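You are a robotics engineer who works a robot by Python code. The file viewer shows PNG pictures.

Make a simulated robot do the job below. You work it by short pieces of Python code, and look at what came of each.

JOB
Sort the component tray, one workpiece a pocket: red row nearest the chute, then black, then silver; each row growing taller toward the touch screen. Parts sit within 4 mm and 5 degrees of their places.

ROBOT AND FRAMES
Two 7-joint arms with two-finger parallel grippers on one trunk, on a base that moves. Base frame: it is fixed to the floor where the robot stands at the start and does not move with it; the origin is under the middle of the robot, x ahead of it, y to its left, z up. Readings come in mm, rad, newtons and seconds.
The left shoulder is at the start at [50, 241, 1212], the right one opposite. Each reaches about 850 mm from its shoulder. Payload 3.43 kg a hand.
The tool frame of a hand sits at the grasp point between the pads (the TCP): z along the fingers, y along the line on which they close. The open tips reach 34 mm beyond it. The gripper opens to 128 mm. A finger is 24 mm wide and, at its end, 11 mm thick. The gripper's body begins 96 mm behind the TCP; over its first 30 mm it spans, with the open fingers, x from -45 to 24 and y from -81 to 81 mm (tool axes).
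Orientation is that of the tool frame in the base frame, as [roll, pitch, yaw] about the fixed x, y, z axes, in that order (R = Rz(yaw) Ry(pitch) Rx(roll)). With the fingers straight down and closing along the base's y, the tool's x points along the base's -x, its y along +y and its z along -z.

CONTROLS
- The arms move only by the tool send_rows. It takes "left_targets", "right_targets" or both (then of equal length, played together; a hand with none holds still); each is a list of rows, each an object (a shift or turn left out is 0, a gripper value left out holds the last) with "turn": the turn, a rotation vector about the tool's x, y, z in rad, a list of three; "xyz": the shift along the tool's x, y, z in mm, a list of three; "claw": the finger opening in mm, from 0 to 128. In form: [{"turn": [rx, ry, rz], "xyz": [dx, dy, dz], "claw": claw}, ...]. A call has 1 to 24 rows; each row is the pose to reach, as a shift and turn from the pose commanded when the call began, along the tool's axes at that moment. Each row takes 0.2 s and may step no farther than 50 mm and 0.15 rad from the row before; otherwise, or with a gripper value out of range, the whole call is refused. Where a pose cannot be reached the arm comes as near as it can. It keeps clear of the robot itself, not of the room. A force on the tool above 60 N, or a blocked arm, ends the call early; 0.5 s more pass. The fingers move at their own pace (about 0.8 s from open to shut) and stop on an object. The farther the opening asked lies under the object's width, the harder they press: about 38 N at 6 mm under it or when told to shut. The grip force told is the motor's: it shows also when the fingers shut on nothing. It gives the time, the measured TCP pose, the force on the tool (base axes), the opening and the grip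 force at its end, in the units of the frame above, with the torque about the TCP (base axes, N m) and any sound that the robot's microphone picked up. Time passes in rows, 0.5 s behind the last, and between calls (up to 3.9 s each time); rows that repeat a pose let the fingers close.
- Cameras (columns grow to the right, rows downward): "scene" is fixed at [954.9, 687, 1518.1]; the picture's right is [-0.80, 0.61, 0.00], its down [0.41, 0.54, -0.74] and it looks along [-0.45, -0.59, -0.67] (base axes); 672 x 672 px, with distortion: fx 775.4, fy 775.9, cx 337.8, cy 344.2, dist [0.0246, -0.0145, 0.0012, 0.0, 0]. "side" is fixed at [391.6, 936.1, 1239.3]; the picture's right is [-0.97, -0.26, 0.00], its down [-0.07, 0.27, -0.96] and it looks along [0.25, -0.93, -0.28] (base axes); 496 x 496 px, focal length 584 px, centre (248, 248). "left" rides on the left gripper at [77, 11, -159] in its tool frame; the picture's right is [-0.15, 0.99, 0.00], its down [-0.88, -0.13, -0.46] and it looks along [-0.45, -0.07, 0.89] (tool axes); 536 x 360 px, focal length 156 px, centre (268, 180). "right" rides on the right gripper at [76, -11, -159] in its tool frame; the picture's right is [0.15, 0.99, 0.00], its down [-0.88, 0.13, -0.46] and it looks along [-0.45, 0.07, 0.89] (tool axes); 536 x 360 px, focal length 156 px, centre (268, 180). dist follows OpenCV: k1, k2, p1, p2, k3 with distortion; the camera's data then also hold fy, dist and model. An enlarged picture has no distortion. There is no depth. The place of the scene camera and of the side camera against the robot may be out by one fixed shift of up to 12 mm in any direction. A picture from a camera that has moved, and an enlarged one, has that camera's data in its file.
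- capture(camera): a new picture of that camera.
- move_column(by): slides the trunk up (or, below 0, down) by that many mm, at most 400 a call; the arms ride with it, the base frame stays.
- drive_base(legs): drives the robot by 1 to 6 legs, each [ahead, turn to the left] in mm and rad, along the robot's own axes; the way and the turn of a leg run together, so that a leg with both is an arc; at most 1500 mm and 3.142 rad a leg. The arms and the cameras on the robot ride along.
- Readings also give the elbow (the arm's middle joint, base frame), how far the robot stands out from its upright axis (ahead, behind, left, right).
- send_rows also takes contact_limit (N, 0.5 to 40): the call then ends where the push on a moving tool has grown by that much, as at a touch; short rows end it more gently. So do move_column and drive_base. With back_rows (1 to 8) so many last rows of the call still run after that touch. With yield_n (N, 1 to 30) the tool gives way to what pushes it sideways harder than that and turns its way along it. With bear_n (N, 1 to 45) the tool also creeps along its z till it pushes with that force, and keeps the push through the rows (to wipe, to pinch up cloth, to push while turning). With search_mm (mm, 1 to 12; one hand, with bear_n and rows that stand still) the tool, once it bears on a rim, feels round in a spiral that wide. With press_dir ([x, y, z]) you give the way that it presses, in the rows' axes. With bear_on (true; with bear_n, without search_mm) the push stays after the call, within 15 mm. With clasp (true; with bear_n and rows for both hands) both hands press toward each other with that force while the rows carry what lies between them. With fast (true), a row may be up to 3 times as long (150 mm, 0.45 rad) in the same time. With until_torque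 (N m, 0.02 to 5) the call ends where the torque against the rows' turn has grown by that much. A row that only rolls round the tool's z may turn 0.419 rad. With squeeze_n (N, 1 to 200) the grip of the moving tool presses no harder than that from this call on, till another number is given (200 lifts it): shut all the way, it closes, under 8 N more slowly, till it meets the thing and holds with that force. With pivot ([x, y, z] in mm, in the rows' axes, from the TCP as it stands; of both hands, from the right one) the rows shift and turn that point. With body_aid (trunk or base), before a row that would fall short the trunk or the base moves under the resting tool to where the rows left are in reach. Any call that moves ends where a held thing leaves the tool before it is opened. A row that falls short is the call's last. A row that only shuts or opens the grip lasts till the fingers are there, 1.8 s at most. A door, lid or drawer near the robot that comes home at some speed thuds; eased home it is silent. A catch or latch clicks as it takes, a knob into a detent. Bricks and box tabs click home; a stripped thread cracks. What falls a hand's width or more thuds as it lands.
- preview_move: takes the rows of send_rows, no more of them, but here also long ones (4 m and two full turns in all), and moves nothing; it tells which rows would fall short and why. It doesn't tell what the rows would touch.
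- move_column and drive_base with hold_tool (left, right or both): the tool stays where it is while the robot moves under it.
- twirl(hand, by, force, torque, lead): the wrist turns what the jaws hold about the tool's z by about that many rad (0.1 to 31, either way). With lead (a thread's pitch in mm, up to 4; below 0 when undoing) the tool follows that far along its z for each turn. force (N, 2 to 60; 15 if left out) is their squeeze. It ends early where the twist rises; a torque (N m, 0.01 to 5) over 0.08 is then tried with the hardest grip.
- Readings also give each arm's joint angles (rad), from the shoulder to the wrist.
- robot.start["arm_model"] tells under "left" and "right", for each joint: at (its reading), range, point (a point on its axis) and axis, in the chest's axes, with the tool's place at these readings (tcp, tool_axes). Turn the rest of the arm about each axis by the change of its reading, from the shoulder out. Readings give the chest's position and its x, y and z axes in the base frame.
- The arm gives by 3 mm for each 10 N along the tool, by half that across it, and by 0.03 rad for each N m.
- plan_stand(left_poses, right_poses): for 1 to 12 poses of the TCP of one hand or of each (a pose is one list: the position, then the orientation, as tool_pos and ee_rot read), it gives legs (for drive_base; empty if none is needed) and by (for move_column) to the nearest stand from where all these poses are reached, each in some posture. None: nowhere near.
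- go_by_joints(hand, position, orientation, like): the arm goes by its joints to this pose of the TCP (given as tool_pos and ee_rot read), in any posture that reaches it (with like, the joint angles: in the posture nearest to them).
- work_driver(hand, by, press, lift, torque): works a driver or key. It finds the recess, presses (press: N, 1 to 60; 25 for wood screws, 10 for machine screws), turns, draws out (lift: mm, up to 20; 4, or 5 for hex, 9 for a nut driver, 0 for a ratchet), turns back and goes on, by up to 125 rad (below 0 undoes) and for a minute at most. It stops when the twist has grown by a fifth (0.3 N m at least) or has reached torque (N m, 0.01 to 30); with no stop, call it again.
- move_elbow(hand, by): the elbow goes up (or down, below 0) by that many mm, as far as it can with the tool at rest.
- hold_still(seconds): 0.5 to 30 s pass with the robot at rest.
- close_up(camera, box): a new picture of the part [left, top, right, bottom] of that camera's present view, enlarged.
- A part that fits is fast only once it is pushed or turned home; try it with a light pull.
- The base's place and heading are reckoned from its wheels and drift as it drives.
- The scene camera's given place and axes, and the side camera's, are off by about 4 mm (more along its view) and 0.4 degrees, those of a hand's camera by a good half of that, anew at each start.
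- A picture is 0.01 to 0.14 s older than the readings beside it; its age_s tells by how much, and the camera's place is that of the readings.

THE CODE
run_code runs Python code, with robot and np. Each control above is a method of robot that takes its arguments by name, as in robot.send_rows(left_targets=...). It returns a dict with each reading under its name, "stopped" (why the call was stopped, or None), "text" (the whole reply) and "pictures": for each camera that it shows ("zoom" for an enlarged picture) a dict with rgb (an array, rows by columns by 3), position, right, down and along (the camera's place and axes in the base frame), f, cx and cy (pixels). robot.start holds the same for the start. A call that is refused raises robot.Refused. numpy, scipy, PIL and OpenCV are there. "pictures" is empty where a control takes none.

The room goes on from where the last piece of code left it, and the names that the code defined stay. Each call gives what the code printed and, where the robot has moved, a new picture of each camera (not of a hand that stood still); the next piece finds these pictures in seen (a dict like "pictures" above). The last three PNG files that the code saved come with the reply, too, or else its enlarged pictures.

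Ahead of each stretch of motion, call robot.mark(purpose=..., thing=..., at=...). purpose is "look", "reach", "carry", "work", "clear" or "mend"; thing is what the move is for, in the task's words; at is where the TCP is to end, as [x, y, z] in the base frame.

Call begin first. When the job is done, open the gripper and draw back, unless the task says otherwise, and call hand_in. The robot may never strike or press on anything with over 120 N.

Request:
begin()

```text
The code runs in /workdir/runs/start0.
clock: 0.0
left_tool_pos: [323.2, 299.6, 1126.9]
left_ee_rot: [3.141, -0.001, -3.141]
left_contact_force: [-0.9, 0.3, 0.1]
left_torque: [-0.02, -0.06, -0.01]
left_width: 128.1
left_gripper_force: 0.0
left_joint angles: [-0.225, 2.093, 0.576, 2.182, -0.981, 1.517, -2.335]
left_elbow: [102.8, 502.5, 1366.8]
right_tool_pos: [373.4, 8.2, 1100.3]
right_ee_rot: [3.14, -0.001, 3.141]
right_contact_force: [-0.5, -0.9, -0.1]
right_torque: [-0.02, 0.04, -0.02]
right_width: 127.8
right_gripper_force: 0.0
right_joint angles: [1.655, 0.18, -1.265, 1.731, -1.433, 1.873, -1.557]
right_elbow: [357.3, -278.7, 1239.6]
trunk travel left (down, up): [-383.0, 18.0]
robot x, y, heading: [-1.5, 0.5, -0.002]
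stands out: [423.0, 280.0, 578.0, 333.0]
chest position: [-0.9, -0.0, 1212.4]
chest axes: [[1.0, 0.0, 0.0], [0.0, 1.0, 0.0], [0.0, 0.0, 1.0]]
at 0 s; pictures: scene, right, left, side
```

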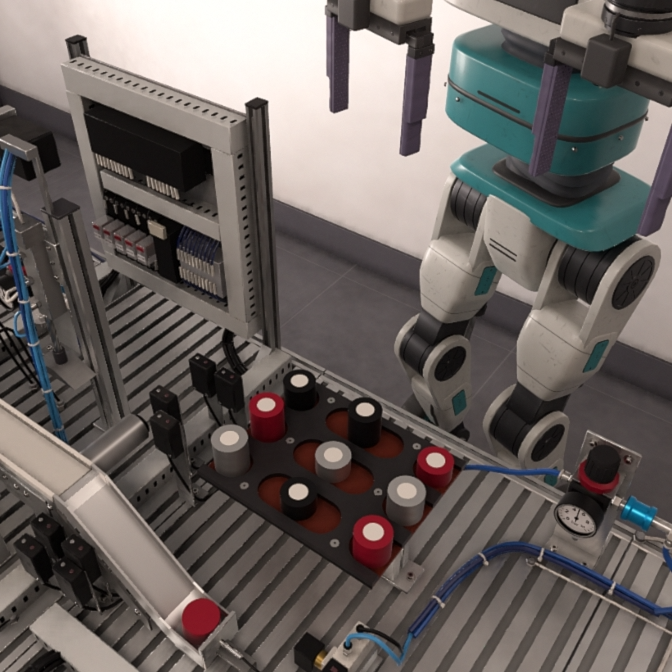

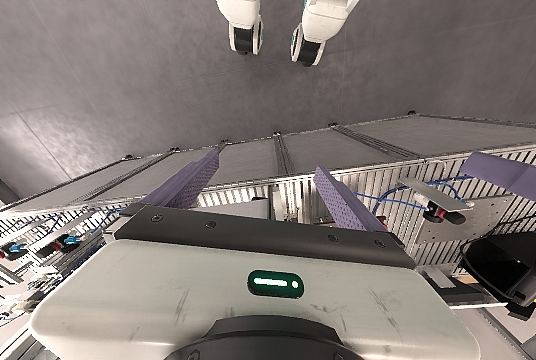

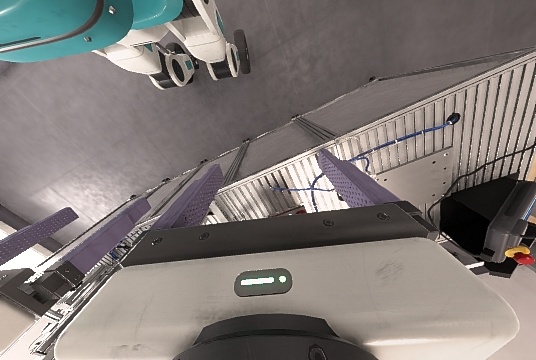

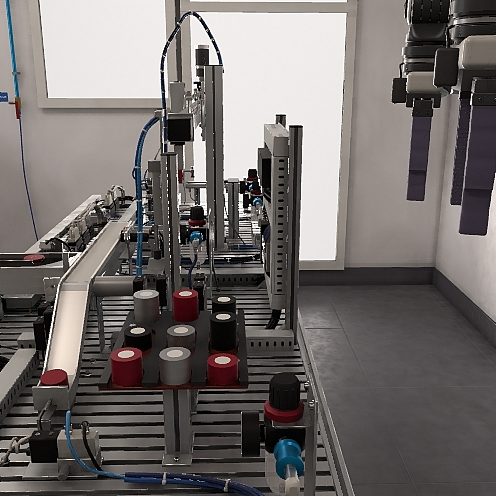

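```python
print(robot.start.keys())
for k,v in robot.start['pictures'].items():
    print(k,{a:b for a,b in v.items() if a!='rgb'})
print(robot.start['arm_model'])
z1=robot.close_up(camera='scene',box=[190,340,480,630])
z2=robot.close_up(camera='side',box=[90,260,270,440])
print(z1['text'])
print({a:b for a,b in z1['pictures']['zoom'].items() if a!='rgb'}, z1['pictures']['zoom']['rgb'].shape)
print({a:b for a,b in z2['pictures']['zoom'].items() if a!='rgb'})
```

```text
dict_keys(['stopped', 'text', 'clock', 'left_tool_pos', 'left_ee_rot', 'left_contact_force', 'left_torque', 'left_width', 'left_gripper_force', 'left_joint angles', 'left_elbow', 'right_tool_pos', 'right_ee_rot', 'right_contact_force', 'right_torque', 'right_width', 'right_gripper_force', 'right_joint angles', 'right_elbow', 'trunk travel left (down, up)', 'robot x, y, heading', 'stands out', 'chest position', 'chest axes', 'pictures', 'arm_model'])
scene {'position': array([ 954.9,  687. , 1518.1]), 'right': array([-0.7958,  0.6056,  0.    ]), 'down': array([ 0.4075,  0.5354, -0.7398]), 'along': array([-0.448 , -0.5887, -0.6729]), 'f': 775.4, 'cx': 337.8, 'cy': 344.2, 'fy': 775.9, 'dist': array([ 0.0246, -0.0145,  0.0012,  0.    ,  0.    ]), 'model': 'radial', 'age_s': 0.042}
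right {'position': array([ 297. ,   -1.6, 1256.7]), 'right': array([-1.480e-01,  9.889e-01,  3.000e-04]), 'down': array([0.8806, 0.1317, 0.4553]), 'along': array([ 0.4502,  0.0676, -0.8904]), 'f': 155.7, 'cx': 268.0, 'cy': 180.0, 'age_s': 0.045}
left {'position': array([ 246.6,  310.6, 1285.9]), 'right': array([1.469e-01, 9.892e-01, 8.000e-04]), 'down': array([ 0.8801, -0.131 ,  0.4563]), 'along': array([ 0.4514, -0.0664, -0.8898]), 'f': 155.7, 'cx': 268.0, 'cy': 180.0, 'age_s': 0.019}
side {'position': array([ 391.6,  936.1, 1239.3]), 'right': array([-0.9655, -0.2605,  0.    ]), 'down': array([-0.0727,  0.2693, -0.9603]), 'along': array([ 0.2502, -0.9271, -0.279 ]), 'f': 584.2, 'cx': 248.0, 'cy': 248.0, 'age_s': 0.041}
{'left': {'at': [-0.2248, 2.09248, 0.57631, 2.18184, -0.98157, 1.51599, -2.33595], 'range': [[-1.15192, 2.96706], [-0.40143, 2.56563], [-2.56563, 2.56563], [0.03491, 2.51327], [-2.86234, 2.86234], [-2.00713, 2.00713], [-3.00197, 3.00197]], 'point': [[50.0, 176.7, 0.0], [50.0, 241.1, 0.0], [60.3, 321.8, 45.2], [102.9, 504.5, 156.1], [181.7, 446.5, 161.9], [322.9, 299.6, 150.8], [322.9, 299.6, 95.8]], 'axis': [[0.0, -1.0, 0.0], [0.9748, 0.0, -0.2229], [-0.1111, -0.867, -0.4858], [0.3692, 0.4178, -0.8301], [-0.692, 0.7198, 0.0546], [0.7209, 0.6931, 0.0], [-0.0002, 0.0002, 1.0]], 'slides': [False, False, False, False, False, False, False], 'tcp': [323.0, 299.6, -85.2], 'tool_axes': [[-1.0, -0.0005, -0.0002], [-0.0005, 1.0, -0.0002], [0.0002, -0.0002, -1.0]]}, 'right': {'at': [1.6537, 0.17907, -1.26554, 1.73102, -1.43361, 1.87187, -1.55614], 'range': [[-1.15192, 2.96706], [-0.40143, 2.56563], [-2.56563, 2.56563], [0.03491, 2.51327], [-2.86234, 2.86234], [-2.00713, 2.00713], [-3.00197, 3.00197]], 'point': [[50.0, -176.8, 0.0], [50.0, -241.2, 0.0], [141.2, -257.7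, 7.6], [356.9, -277.6, 31.5], [375.4, -186.4, 62.6], [372.5, 8.4, 123.1], [372.5, 8.4, 68.1]], 'axis': [[0.0, -1.0, 0.0], [0.0828, 0.0, -0.9966], [0.9806, -0.1781, 0.0815], [-0.1323, -0.2957, 0.9461], [-0.0139, 0.9549, 0.2965], [-0.9999, -0.0146, 0.0002], [-0.0002, -0.0001, -1.0]], 'slides': [False, False, False, False, False, False, False], 'tcp': [372.5, 8.3, -112.9], 'tool_axes': [[-1.0, 0.0001, 0.0002], [0.0001, 1.0, -0.0001], [-0.0002, -0.0001, -1.0]]}}
2.32 times; it has an f, cx and cy of its own
{'position': array([ 954.9,  687. , 1518.1]), 'right': array([-0.7958,  0.6056,  0.    ]), 'down': array([ 0.4075,  0.5354, -0.7398]), 'along': array([-0.448 , -0.5887, -0.6729]), 'f': 1798.3, 'cx': 342.5, 'cy': 11.1, 'age_s': 0.042} (672, 672, 3)
{'position': array([ 391.6,  936.1, 1239.3]), 'right': array([-0.9655, -0.2605,  0.    ]), 'down': array([-0.0727,  0.2693, -0.9603]), 'along': array([ 0.2502, -0.9271, -0.279 ]), 'f': 1609.7, 'cx': 435.4, 'cy': -33.1, 'age_s': 0.041}
at 0 s; pictures: 002_zoom.png, 003_zoom.png
```

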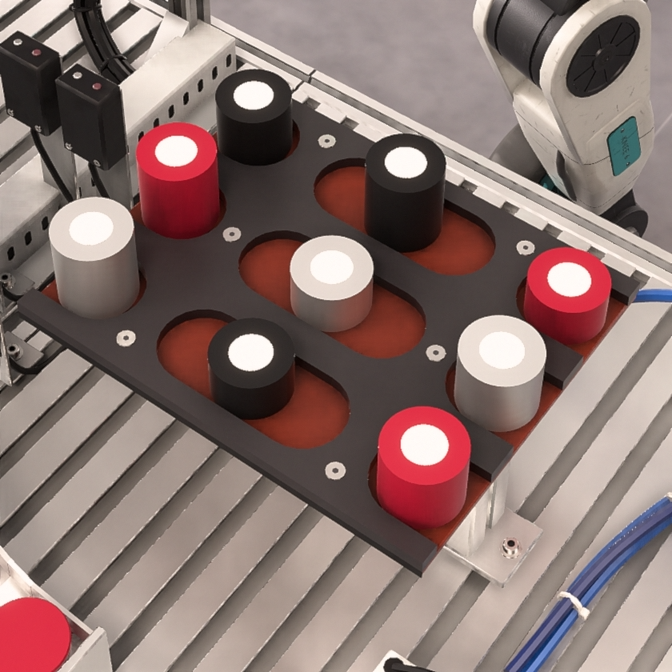

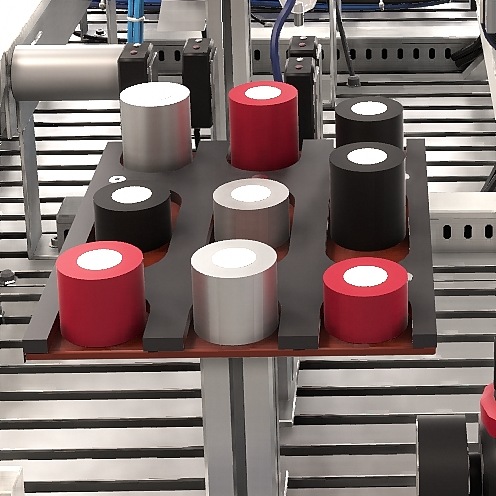

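```python
z3=robot.close_up(camera='left',box=[376,140,536,330])
z4=robot.close_up(camera='right',box=[376,140,536,330])
z5=robot.close_up(camera='scene',box=[0,300,372,672])
```

```text
at 0 s; pictures: 004_zoom.png, 005_zoom.png, 006_zoom.png
```

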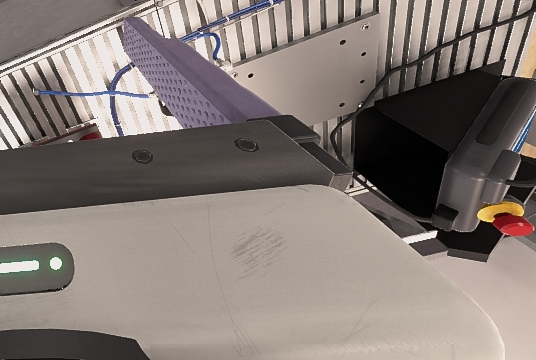

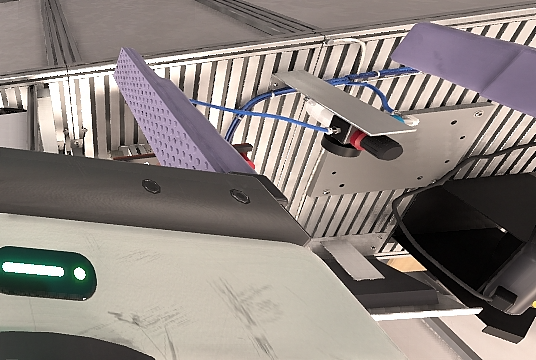

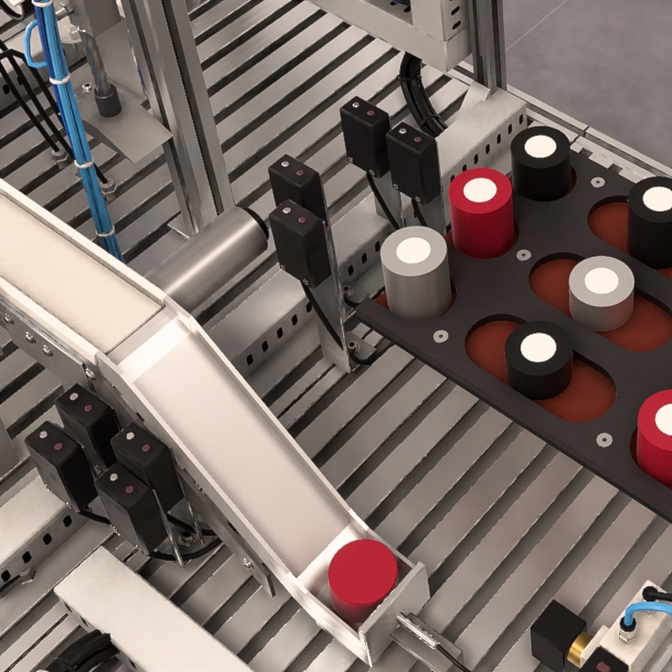

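```python
import cv2
from PIL import Image
from scipy.spatial.transform import Rotation as Rot
from scipy.optimize import least_squares
def ray(c,u,v):
    if 'dist' in c:
        K=np.array([[c['f'],0,c['cx']],[0,c['fy'],c['cy']],[0,0,1]])
        x,y=cv2.undistortPoints(np.array([[[u,v]]],float),K,np.array(c['dist']))[0,0]
    else:
        x,y=(u-c['cx'])/c['f'],(v-c['cy'])/c['f']
    d=np.array(c['along'])+x*np.array(c['right'])+y*np.array(c['down'])
    return np.array(c['position'],float),d/np.linalg.norm(d)
def proj(c,P):
    P=np.atleast_2d(P)-np.array(c['position'])
    z=P@np.array(c['along']);x=P@np.array(c['right'])/z;y=P@np.array(c['down'])/z
    if 'dist' in c:
        k1,k2,p1,p2,k3=c['dist'];r=x*x+y*y;s=1+k1*r+k2*r*r
        x,y=x*s+2*p1*x*y+p2*(r+2*x*x),y*s+p1*(r+2*y*y)+2*p2*x*y
    return np.stack([c['cx']+c['f']*x,c['cy']+c.get('fy',c['f'])*y],-1)
def tri(obs):
    A=np.zeros((3,3));b=np.zeros(3);rs=[]
    for c,u,v in obs:
        o,d=ray(c,u,v);M=np.eye(3)-np.outer(d,d);A+=M;b+=M@o;rs.append((o,M))
    P=np.linalg.solve(A,b)
    return P,[float(np.linalg.norm(M@(P-o))) for o,M in rs]
def onz(c,u,v,z):
    o,d=ray(c,u,v);return o+d*(z-o[2])/d[2]
S=z1['pictures']['zoom'];D=z2['pictures']['zoom']
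# rows: A (near robot), B, C (near chute); cols 0 (-y),1,2(+y)
px={'A0':((253,95),(369,108)),'B0':((177,150),(263,92)),'C0':((92,228),(155,93)),
'A1':((405,162),(367,156)),'B1':((331,267),(251,193)),'C1':((251,352),(131,193)),
'A2':((569,279),(366,275)),'B2':((501,349),(234,257)),'C2':((424,444),(100,259))}
for k,(a,b) in px.items():
    print(k,*[np.round(t,1) for t in tri([(S,*a),(D,*b)])])
zs=[robot.close_up(camera='scene',box=b)['pictures']['zoom'] for b in ([195,355,335,495],[250,385,410,545],[325,440,480,595])]
```

```text
A0 [630.1 193.  934. ] [3.5 3.5]
B0 [682.  209.2 943.8] [3.2 3.2]
C0 [735.2 225.1 943.8] [3.3 3.3]
A1 [605.8 274.3 942.8] [3.7 3.7]
B1 [658.2 289.7 924.7] [3.7 3.7]
C1 [711.5 306.3 925.8] [3.6 3.6]
A2 [581.4 355.4 924.5] [4.2 4.2]
B2 [633.8 370.8 933.8] [3.8 3.8]
C2 [686.9 386.9 933.9] [3.7 3.7]
at 0 s; pictures: 007_zoom.png, 008_zoom.png, 009_zoom.png
```

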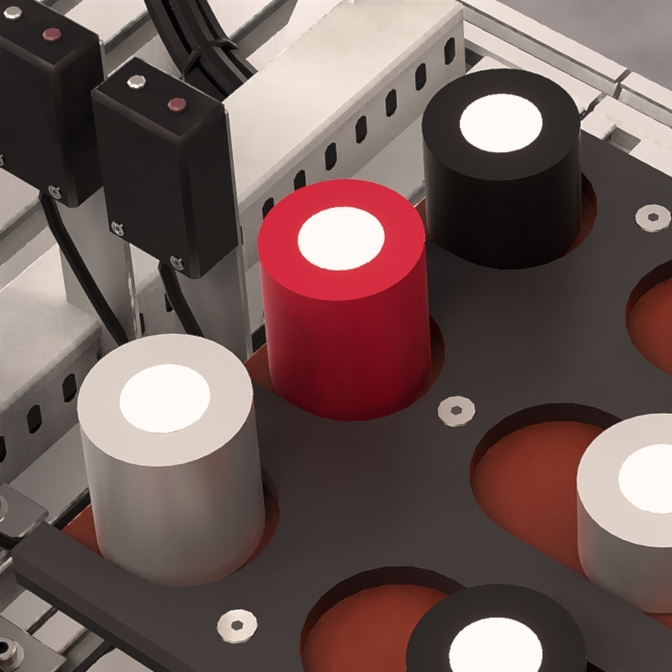

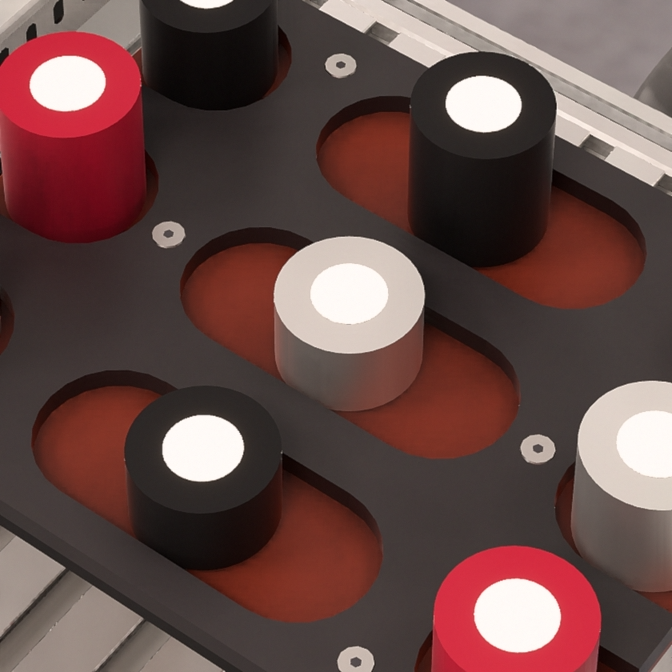

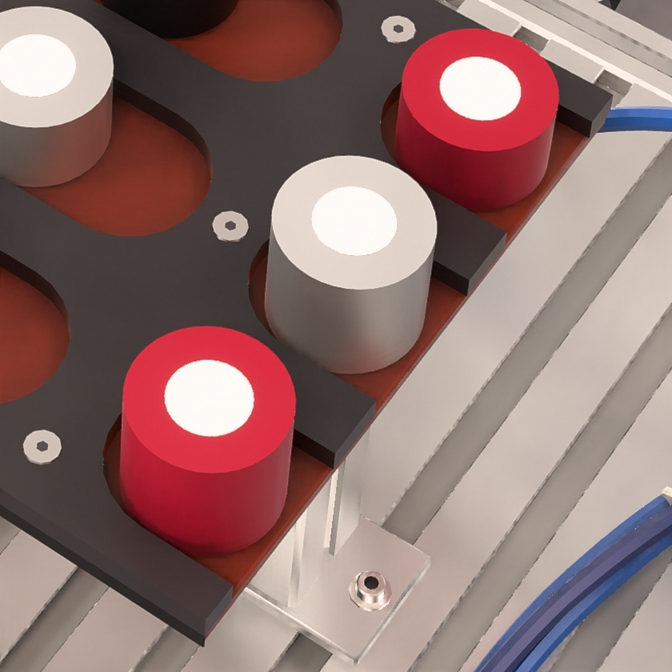

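```python
S0=robot.start['pictures']['scene'];D0=robot.start['pictures']['side']
th=np.radians(16.7);U=np.array([np.cos(th),np.sin(th),0]);V=np.array([-np.sin(th),np.cos(th),0])
def uv(P): return np.round([P@U,P@V,P[2]],1)
P0={k:tri([(S,*a),(D,*b)])[0] for k,(a,b) in px.items()}
for k,P in P0.items(): print(k,uv(P))
poses=[[*P[:2],z,np.pi,0,np.pi+th] for k,P in P0.items() if k in('A0','A2','C0','C2') for z in (940,1010)]
print(robot.plan_stand(left_poses=poses)['text'])
za=robot.close_up(camera='side',box=[120,100,340,380])['pictures']['zoom']
zb=robot.close_up(camera='scene',box=[0,20,400,420])['pictures']['zoom']
zc=robot.close_up(camera='side',box=[0,256,340,496])['pictures']['zoom']
```

```text
A0 [659.    3.8 934. ]
B0 [713.4   4.4 943.8]
C0 [768.9   4.3 943.8]
A1 [659.   88.6 942.8]
B1 [713.7  88.4 924.7]
C1 [769.5  88.9 925.8]
A2 [659.  173.3 924.5]
B2 [713.6 173.1 933.8]
C2 [769.1 173.2 933.9]
legs: [[0.0, -0.321], [237.2, 0.0], [0.0, 0.321]]
by: 0.0
at 0 s; pictures: scene, side, 011_zoom.png, 012_zoom.png, 013_zoom.png
```

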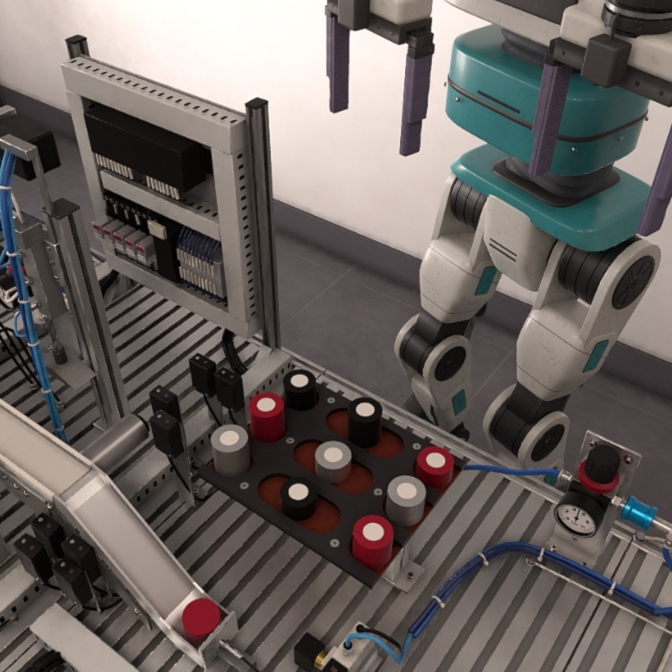

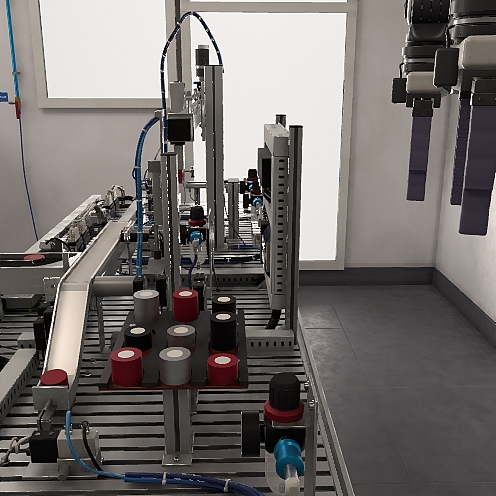

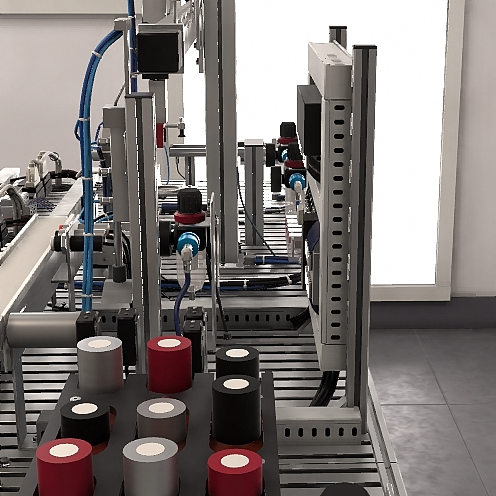

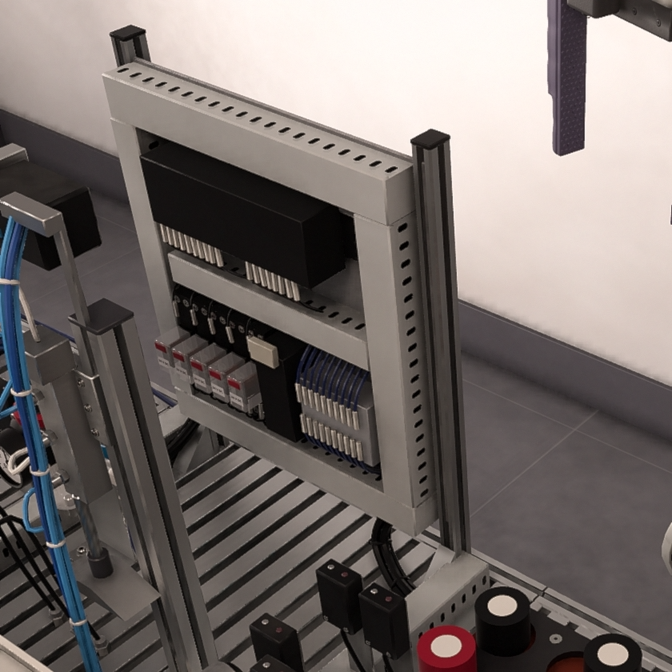

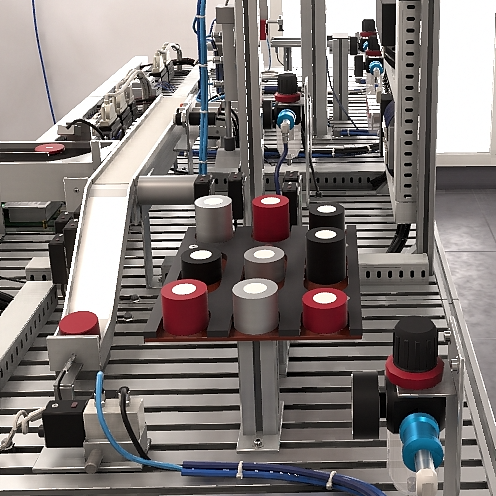

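```python
def T(name,*obs):
    P,r=tri(obs);print(name,np.round(P,1),'uv',uv(P),np.round(r,1));return P
T('post top',(zb,430,138),(za,365,46))
T('far post top',(zb,128,32),(za,338,27))
T('duct corner',(zb,387,179),(za,324,65))
T('post2 top',(zb,103,315),(za,140,95))
T('regulator top',(S0,604,453),(D0,285,378))
T('foot screw',(S,511,545),(zc,258,442))
T('chute piece',(S0,201,613),(D0,54,375))
T('sensor a',(S,88,78),(D,301,64))
T('sensor b',(S,28,46),(D,304,42))
T('valve',(S0,312,643),(zc,65,405))
T('R finger +y tip',(S0,411,153),(D0,415,200))
T('R finger -y tip',(S0,339,110),(D0,415,178))
for nm,p in {'edge1':(330,372),'edge2':(540,490)}.items(): print(nm,uv(onz(S0,*p,790)))
ze=robot.close_up(camera='scene',box=[300,0,480,180])['pictures']['zoom']
zf=robot.close_up(camera='scene',box=[492,60,672,240])['pictures']['zoom']
zg=robot.close_up(camera='side',box=[346,90,496,240])['pictures']['zoom']
```

```text
post top [ 560.5   31.7 1166.4] uv [ 546.  -130.7 1166.4] [2.8 2.8]
far post top [ 640.7 -235.9 1167. ] uv [ 545.9 -410.  1167. ] [1.5 1.5]
duct corner [ 595.5   35.4 1150.4] uv [ 580.5 -137.2 1150.4] [1.8 1.8]
post2 top [ 777.7   19.2 1116.2] uv [ 750.4 -205.1 1116.2] [2.1 2.1]
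regulator top [485.8 469.1 974.9] uv [600.1 309.7 974.9] [4.3 4.3]
foot screw [630.4 385.2 803.5] uv [714.5 187.8 803.5] [3.7 3.7]
chute piece [832.9 317.9 851.5] uv [889.1  65.2 851.5] [2.5 2.5]
sensor a [686.1 139.3 935.1] uv [697.1 -63.7 935.1] [2.6 2.6]
sensor b [697.2 103.3 935. ] uv [ 697.5 -101.4  935. ] [2.8 2.8]
valve [774.  411.5 842. ] uv [859.6 171.7 842. ] [10.6 10.6]
R finger +y tip [ 376.7   73.  1067.4] uv [ 381.8  -38.3 1067.4] [3.6 3.6]
R finger -y tip [ 378.8  -63.5 1074.3] uv [ 344.6 -169.7 1074.3] [7.4 7.4]
edge1 [515.7 -63.1 790. ]
edge2 [529.4 248.4 790. ]
at 0 s; pictures: 015_zoom.png, 016_zoom.png, 017_zoom.png
```

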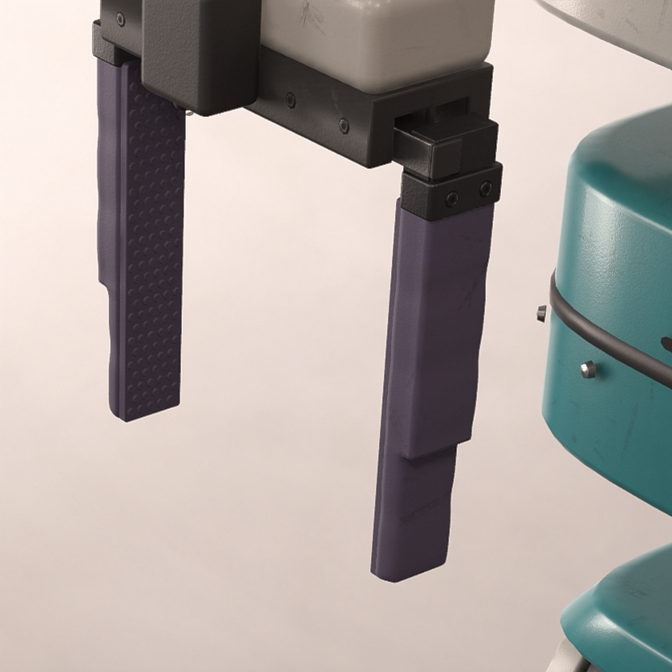

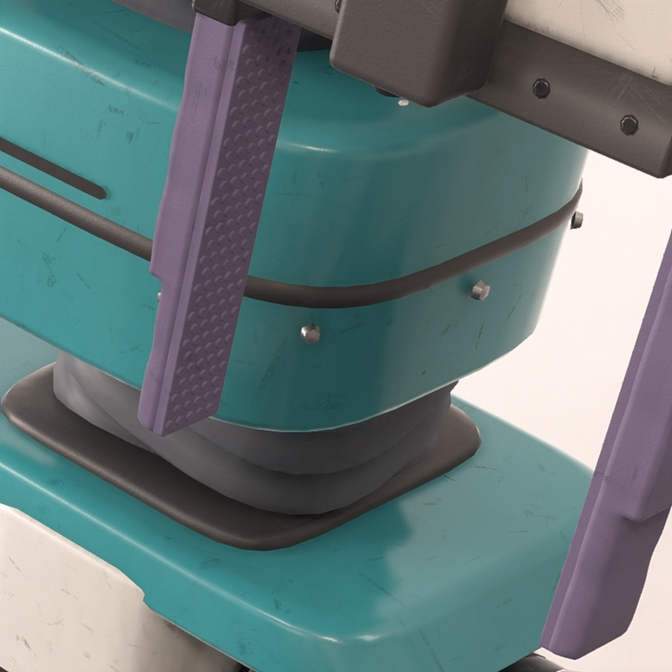

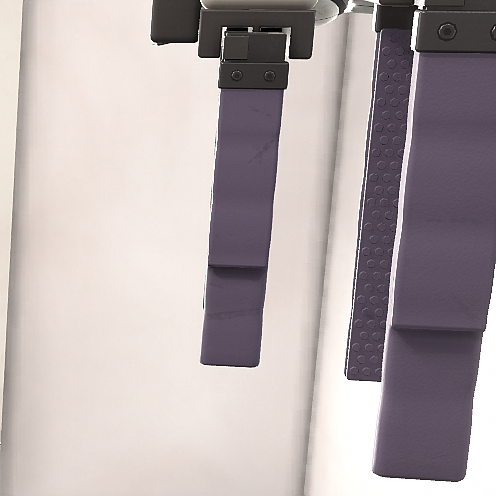

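```python
st=robot.start
def pose(r,h='left'): return np.array(r[h+'_tool_pos'],float),Rot.from_euler('xyz',r[h+'_ee_rot']).as_matrix()
def finger_lines(p,R,w):
    L=[]
    for s in(-1,1):
        for y in (w/2,w/2+11):
            L.append(np.array([[-12,s*y,0],[-12,s*y,34],[12,s*y,34],[12,s*y,0]])@R.T+p)
    return L
def draw(c,lines,col=(0,255,0),img=None,sc=1):
    if img is None:
        img=np.ascontiguousarray(c['rgb']).copy()
        if sc!=1: img=cv2.resize(img,None,fx=sc,fy=sc,interpolation=cv2.INTER_CUBIC)
    for l in lines:
        q=(proj(c,l)+0.5)*sc-0.5
        cv2.polylines(img,[np.round(q*16).astype(np.int32)],False,col,1,cv2.LINE_AA,4)
    return img
L=finger_lines(*pose(st,'left'),128)+finger_lines(*pose(st,'right'),128)
boxes=[('scene',[310,70,370,130]),('scene',[380,110,440,170]),('scene',[512,130,572,190]),('scene',[612,190,672,250]),('side',[390,160,450,220]),('side',[436,185,496,245])]
FZ=[robot.close_up(camera=c,box=b)['pictures']['zoom'] for c,b in boxes]
ims=[draw(c,L) for c in FZ]
print([ (c['f'],c['rgb'].shape) for c in FZ])
Image.fromarray(np.hstack(ims[:2])).save('a.png');Image.fromarray(np.hstack(ims[2:4])).save('b.png');Image.fromarray(np.hstack(ims[4:])).save('c.png')
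def Rtool(tilt,yaw=th):
    return Rot.from_euler('z',yaw).as_matrix()@Rot.from_euler('y',-tilt).as_matrix()@np.diag([-1.,1,-1])
p,R=pose(st)
for t in (20,25,30,35):
    Rt=Rtool(np.radians(t))
    for k in('C0','C2','A0'):
        g=P0[k].copy();g[2]=915;g=g-Rt[:,2]*27
        r=robot.preview_move(left_targets=[{'xyz':list(R.T@(g+[0,0,65]-p)),'turn':list(Rot.from_matrix(R.T@Rt).as_rotvec())},{'xyz':list(R.T@(g-p)),'turn':list(Rot.from_matrix(R.T@Rt).as_rotvec())}])
        print(t,k,np.round(Rt[:,2],2),r['text'][:300])
```

```text
[(8685.2, (672, 672, 3)), (8697.0, (672, 672, 3)), (8697.0, (672, 672, 3)), (8709.0, (672, 672, 3)), (4829.0, (496, 496, 3)), (4829.0, (496, 496, 3))]
20 C0 [ 0.33  0.1  -0.94] left hand would fall short: row 1, 2 (row 1: joint 1, 2 at its end (1 is at the shoulder); short by 130.0 mm and 0.14 rad; another posture of the arm reaches the last pose; with body_aid the robot looks for a place from which the rows are in reach)
20 C2 [ 0.33  0.1  -0.94] left hand would fall short: row 1, 2 (row 1: joint 1, 2 at its end (1 is at the shoulder); short by 14.0 mm and 0.017 rad; another posture of the arm reaches the last pose; with body_aid the robot looks for a place from which the rows are in reach)
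20 A0 [ 0.33  0.1  -0.94] left hand would fall short: row 1, 2 (row 1: joint 1, 2 at its end (1 is at the shoulder); short by 56.0 mm and 0.07 rad; another posture of the arm reaches the last pose; with body_aid the robot looks for a place from which the rows are in reach)
25 C0 [ 0.4   0.12 -0.91] left hand would fall short: row 1, 2 (row 1: joint 1, 2 at its end (1 is at the shoulder); short by 118.0 mm and 0.157 rad; another posture of the arm reaches the last pose; with body_aid the robot looks for a place from which the rows are in reach)
25 C2 [ 0.4   0.12 -0.91] left hand would fall short: row 2 (row 2: joint 1, 2 at its end (1 is at the shoulder); short by 44.0 mm and 0.0 rad; another posture of the arm reaches the last pose; with body_aid the robot looks for a place from which the rows are in reach)
25 A0 [ 0.4   0.12 -0.91] left hand would fall short: row 1, 2 (row 1: joint 1, 2 at its end (1 is at the shoulder); short by 44.0 mm and 0.07 rad; another posture of the arm reaches the last pose; with body_aid the robot looks for a place from which the rows are in reach)
30 C0 [ 0.48  0.14 -0.87] left hand would fall short: row 1, 2 (row 1: joint 1, 2 at its end (1 is at the shoulder); short by 107.0 mm and 0.157 rad; another posture of the arm reaches the last pose; with body_aid the robot looks for a place from which the rows are in reach)
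30 C2 [ 0.48  0.14 -0.87] left hand would fall short: row 2 (row 2: joint 1, 2 at its end (1 is at the shoulder); short by 18.0 mm and 0.0 rad; another posture of the arm reaches the last pose; with body_aid the robot looks for a place from which the rows are in reach)
30 A0 [ 0.48  0.14 -0.87] left hand would fall short: row 1, 2 (row 1: joint 1, 2 at its end (1 is at the shoulder); short by 38.0 mm and 0.07 rad; another posture of the arm reaches the last pose; with body_aid the robot looks for a place from which the rows are in reach)
35 C0 [ 0.55  0.16 -0.82] left hand would fall short: row 1, 2 (row 1: joint 1, 2 at its end (1 is at the shoulder); short by 95.0 mm and 0.14 rad; another posture of the arm reaches the last pose; with body_aid the robot looks for a place from which the rows are in reach)
35 C2 [ 0.55  0.16 -0.82] left hand would fall short: row 2 (row 2: joint 1, 2 at its end (1 is at the shoulder); short by 4.0 mm and 0.0 rad; another posture of the arm reaches the last pose; with body_aid the robot looks for a place from which the rows are in reach)
35 A0 [ 0.55  0.16 -0.82] left hand would fall short: row 1, 2 (row 1: joint 1, 2 at its end (1 is at the shoulder); short by 34.0 mm and 0.07 rad; another posture of the arm reaches the last pose; with body_aid the robot looks for a place from which the rows are in reach)
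at 0 s; pictures: scene, side, a.png, b.png, c.png
```

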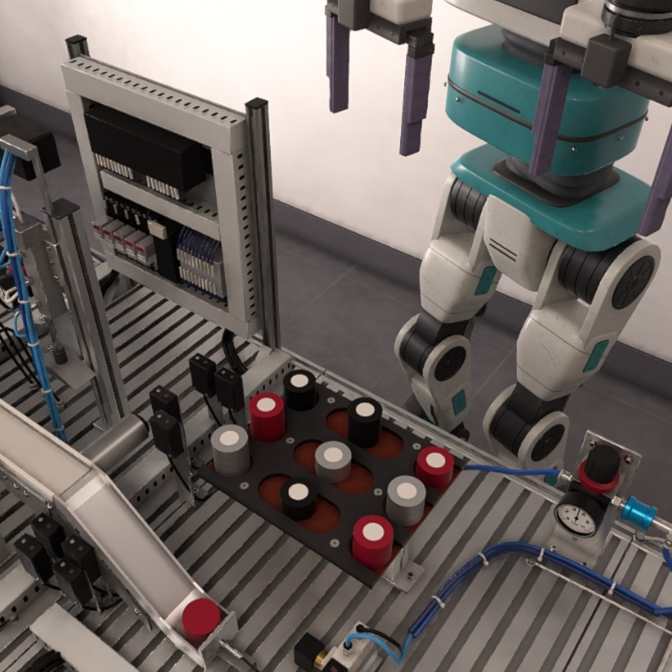

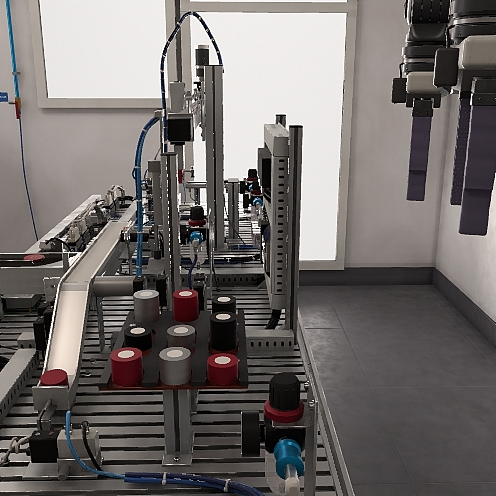

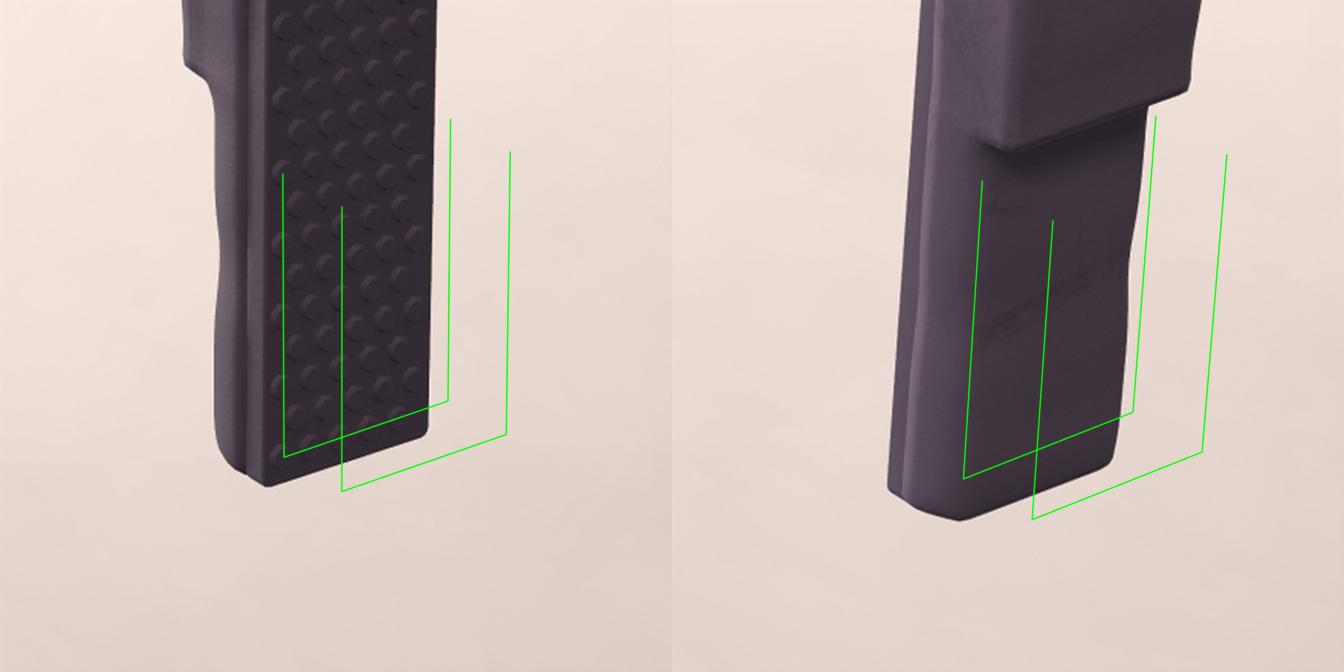

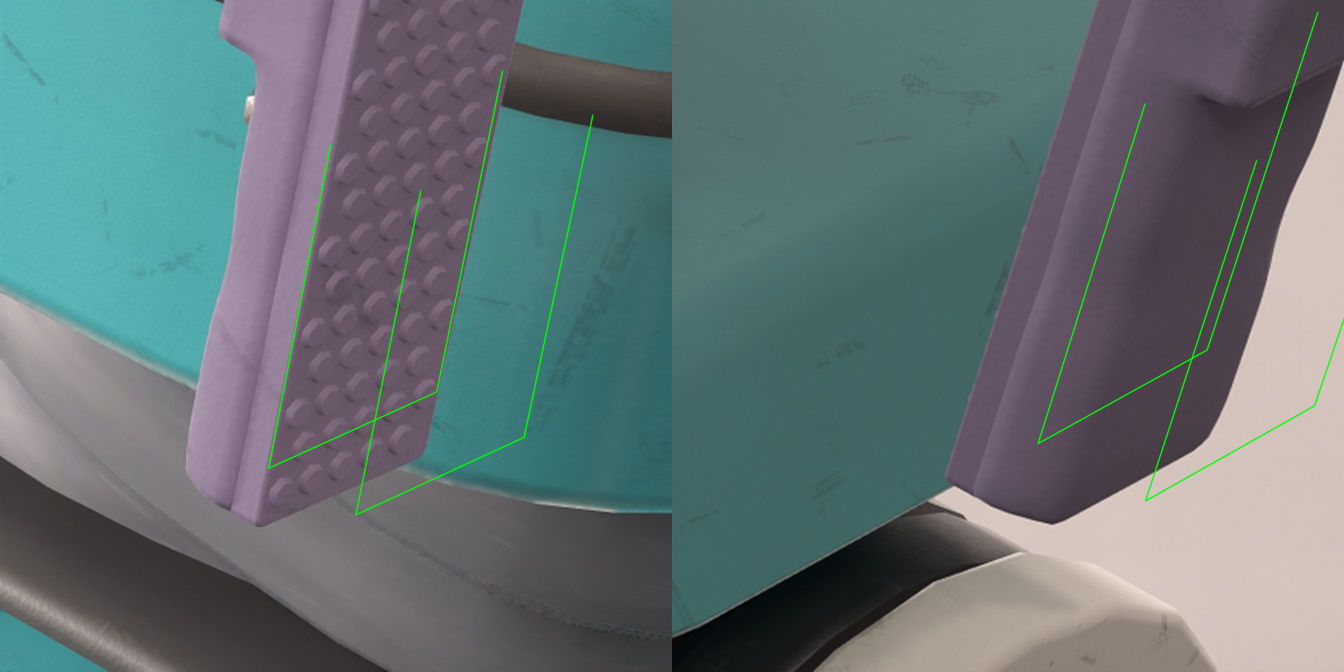

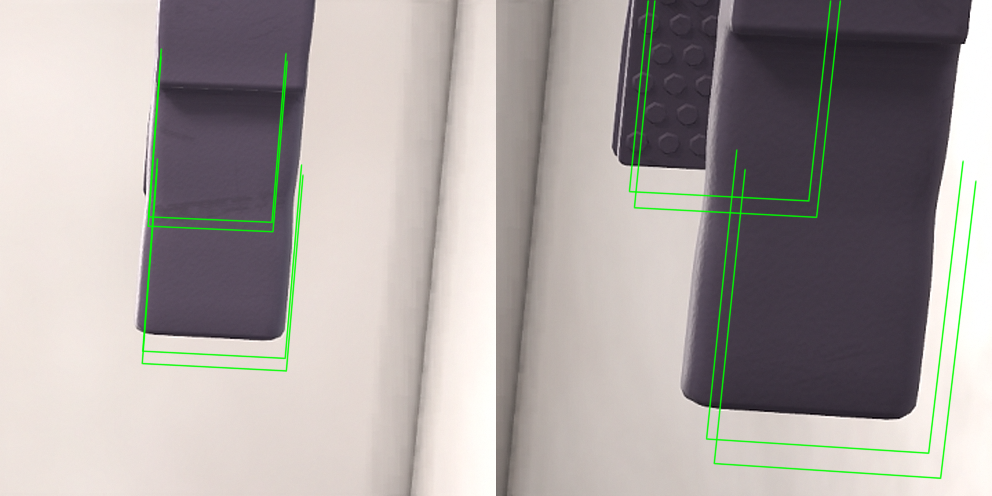

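```python
AM=st['arm_model']['left'];q0=np.array(AM['at']);rng=np.array(AM['range']);CH=np.array([0,0,1212.2])
def fk(q,full=False):
    Rr=np.eye(3);t=np.zeros(3);pts=[]
    for i in range(7):
        a=np.array(AM['axis'][i]);a/=np.linalg.norm(a);pt=np.array(AM['point'][i])
        pts.append(Rr@pt+t+CH)
        Ri=Rot.from_rotvec(a*(q[i]-q0[i])).as_matrix()
        t=t+Rr@(pt-Ri@pt);Rr=Rr@Ri
    P=Rr@np.array(AM['tcp'])+t+CH;Rt=Rr@np.array(AM['tool_axes']).T
    return (P,Rt,pts) if full else (P,Rt)
def ik(P,Rt,qi,w=0.3):
    def f(q):
        a,b=fk(q);return np.r_[a-P,300*Rot.from_matrix(b@Rt.T).as_rotvec(),w*(q-qi)]
    s=least_squares(f,np.clip(qi,rng[:,0]+.01,rng[:,1]-.01),bounds=(rng[:,0],rng[:,1]));return s.x,np.linalg.norm(s.fun[:6])
Rt=Rtool(np.radians(30))
g=P0['A1'].copy();g[2]=985;g=g-Rt[:,2]*27
rs=np.random.RandomState(0);sol=[]
for i in range(40):
    q,e=ik(g,Rt,rs.uniform(rng[:,0],rng[:,1]) if i else q0)
    if e<0.5: sol.append((np.abs(q-q0).max(),q))
sol.sort(key=lambda a:a[0])
for d,q in sol[:20]: print(round(d,2),np.round(q,2),np.round(fk(q,1)[2][3]))
```

```text
0.71 [-0.93  2.57  0.64  1.71 -1.66  0.84 -1.74] [ 274.  400. 1358.]
0.71 [-0.93  2.56  0.65  1.71 -1.66  0.84 -1.74] [ 274.  401. 1357.]
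1.43 [ 1.05  0.68 -0.83  1.71 -2.41  1.71 -2.18] [ 274.  423. 1098.]
1.74 [ 0.84  0.45 -0.46  1.71 -2.72  1.87 -2.43] [ 274.  367. 1037.]
1.81 [ 1.32  0.8  -1.23  1.71 -2.2   1.53 -2.01] [ 274.  450. 1162.]
1.88 [ 0.79  0.34 -0.33  1.71 -2.86  1.92 -2.55] [ 273.  337. 1019.]
2.24 [ 1.64  0.83 -1.67  1.71 -2.02  1.33 -1.89] [ 274.  456. 1227.]
2.32 [ 1.7   0.82 -1.74  1.71 -1.99  1.3  -1.88] [ 274.  455. 1238.]
2.94 [ 2.13  0.65 -2.37  1.71 -1.73  0.94 -1.76] [ 274.  417. 1336.]
3.14 [ 2.25  0.53 -2.57  1.71 -1.61  0.79 -1.74] [ 273.  389. 1370.]
3.29 [ 0.81 -0.4   0.37  1.71 -0.63 -1.78 -0.19] [ 271.  127. 1026.]
3.29 [ 0.81 -0.4   0.37  1.71 -0.63 -1.78 -0.19] [ 271.  127. 1026.]
3.3 [ 0.95  0.59 -0.67  1.71  0.61 -1.79  0.87] [ 274.  404. 1071.]
3.35 [ 0.89  0.51 -0.55  1.71  0.51 -1.84  0.79] [ 274.  384. 1051.]
3.36 [ 0.77 -0.28  0.24  1.71 -0.49 -1.85 -0.08] [ 271.  160. 1010.]
3.37 [ 0.86  0.48 -0.51  1.71  0.47 -1.86  0.75] [ 274.  376. 1044.]
3.4 [ 1.19  0.76 -1.05  1.71  0.85 -1.61  1.06] [ 274.  441. 1133.]
3.41 [ 0.82  0.4  -0.41  1.71  0.36 -1.89  0.66] [ 273.  355. 1029.]
3.44 [ 0.73 -0.07  0.05  1.71 -0.24 -1.92  0.13] [272. 219. 996.]
3.44 [ 0.78  0.29 -0.29  1.71  0.22 -1.93  0.54] [ 273.  325. 1013.]
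at 0 s; pictures: none, as the robot has not moved
```

```python
from scipy.ndimage import map_coordinates,gaussian_filter
def zoom_at(cam,P,half,base=None):
    c=base if base is not None else {'scene':S0,'side':D0}[cam]
    u,v=proj(c,P)[0];H,W=c['rgb'].shape[:2]
    hw=half*W/H
    u=min(max(u,hw),W-hw);v=min(max(v,half),H-half)
    return robot.close_up(camera=cam,box=[int(round(u-hw)),int(round(v-half)),int(round(u+hw)),int(round(v+half))])['pictures']['zoom']
def circ(P,r,a0=0,a1=2*np.pi,n=73):
    a=np.linspace(a0,a1,n);return np.array(P)+r*np.stack([np.cos(a),np.sin(a),0*a],-1)
def edges(c,pts3,rad,cc=None):
    q=proj(cc or c,pts3);t=np.gradient(q,axis=0);n=np.stack([t[:,1],-t[:,0]],-1);n/=np.linalg.norm(n,axis=1)[:,None]
    s=np.arange(-rad,rad+.01,.25);X=q[:,None,:]+s[None,:,None]*n[:,None,:]
    if '_g' not in c: c['_g']=gaussian_filter(c['rgb'].astype(np.float32),(1,1,0))
    pr=np.stack([map_coordinates(c['_g'][...,k],[X[...,1],X[...,0]],order=1,mode='nearest') for k in range(3)],-1)
    g=np.linalg.norm(gaussian_filter(pr,(0,2,0),order=(0,1,0)),axis=-1)*4
    i=g.argmax(1);return X[np.arange(len(q)),i],g.max(1)
def onzs(c,E,z): return np.array([onz(c,u,v,z) for u,v in E])
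def fitcirc(c,P,r,rad=12,cc=None):
    P=np.array(P,float);cc=cc or c
    for rr in (rad,rad/2,3):
        E,g=edges(c,circ(P,r),rr,cc);Q=onzs(cc,E,P[2])
        s=least_squares(lambda x:np.linalg.norm(Q[:,:2]-x[:2],axis=1)-x[2],[P[0],P[1],r],loss='cauchy',f_scale=.15)
        P[:2]=s.x[:2];r=s.x[2]
    return P,r,np.median(np.abs(s.fun))
OB={}
ims=[]
for k,(a,b) in px.items():
    out=[]
    for cam,c0,pp,h in(('scene',S,a,45),('side',D,b,35)):
        Pi=onz(c0,*pp,P0[k][2]);c=zoom_at(cam,Pi-[0,0,15],h)
        Pd,rd,ed=fitcirc(c,Pi,10,8);Pr,rr,er=fitcirc(c,Pd,20,8)
        OB[k,cam]=(c,Pd,rd,Pr,rr)
        print(k,cam,uv(Pd),round(rd,2),round(ed,2),uv(Pr),round(rr,2),round(er,2))
        ims.append(cv2.resize(draw(c,[circ(Pd,rd),circ(Pr,rr)]),(330,330),interpolation=cv2.INTER_AREA))
Image.fromarray(np.vstack([np.hstack(ims[i*6:i*6+6]) for i in range(3)])).save('a.png')
```

```text
A0 scene [663.1   6.5 934. ] 9.14 0.03 [663.6   5.8 934. ] 20.37 0.23
A0 side [656.8  -3.3 934. ] 9.34 0.09 [656.6  -4.7 934. ] 19.45 0.36
B0 scene [717.6   6.8 943.8] 9.13 0.03 [718.1   5.8 943.8] 20.13 0.2
B0 side [711.7  -1.7 943.8] 9.32 0.05 [711.6  -1.2 943.8] 17.81 0.03
C0 scene [772.7   6.5 943.8] 9.09 0.03 [772.9   6.7 943.8] 20.05 0.17
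C0 side [767.7  -2.1 943.8] 9.16 0.05 [767.5  -1.3 943.8] 17.87 0.04
A1 scene [663.4  91.3 942.8] 9.14 0.03 [664.   91.3 942.8] 19.52 0.22
A1 side [656.6  81.6 942.8] 9.32 0.05 [656.6  82.  942.8] 17.87 0.04
B1 scene [717.5  90.9 924.7] 9.09 0.03 [717.9  90.9 924.7] 20.44 0.18
B1 side [711.7  81.9 924.7] 9.27 0.04 [711.6  82.5 924.7] 17.87 0.03
C1 scene [773.3  91.3 925.8] 9.14 0.03 [773.9  91.8 925.8] 20.43 0.17
C1 side [767.3  84.5 925.8] 9.27 0.03 [767.2  84.9 925.8] 17.8 0.06
A2 scene [663.9 175.8 924.5] 9.1 0.03 [663.1 176.7 924.5] 19.97 0.17
A2 side [656.5 167.4 924.5] 9.3 0.04 [656.4 167.8 924.5] 17.87 0.02
B2 scene [717.9 175.8 933.8] 9.06 0.03 [718.6 175.8 933.8] 19.88 0.17
B2 side [711.5 167.4 933.8] 9.27 0.04 [711.4 167.9 933.8] 17.87 0.02
C2 scene [773.  175.7 933.9] 9.13 0.02 [772.9 176.2 933.9] 20.22 0.14
C2 side [767.6 167.6 933.9] 9.29 0.04 [767.5 168.  933.9] 17.88 0.03
at 0 s; pictures: a.png
```

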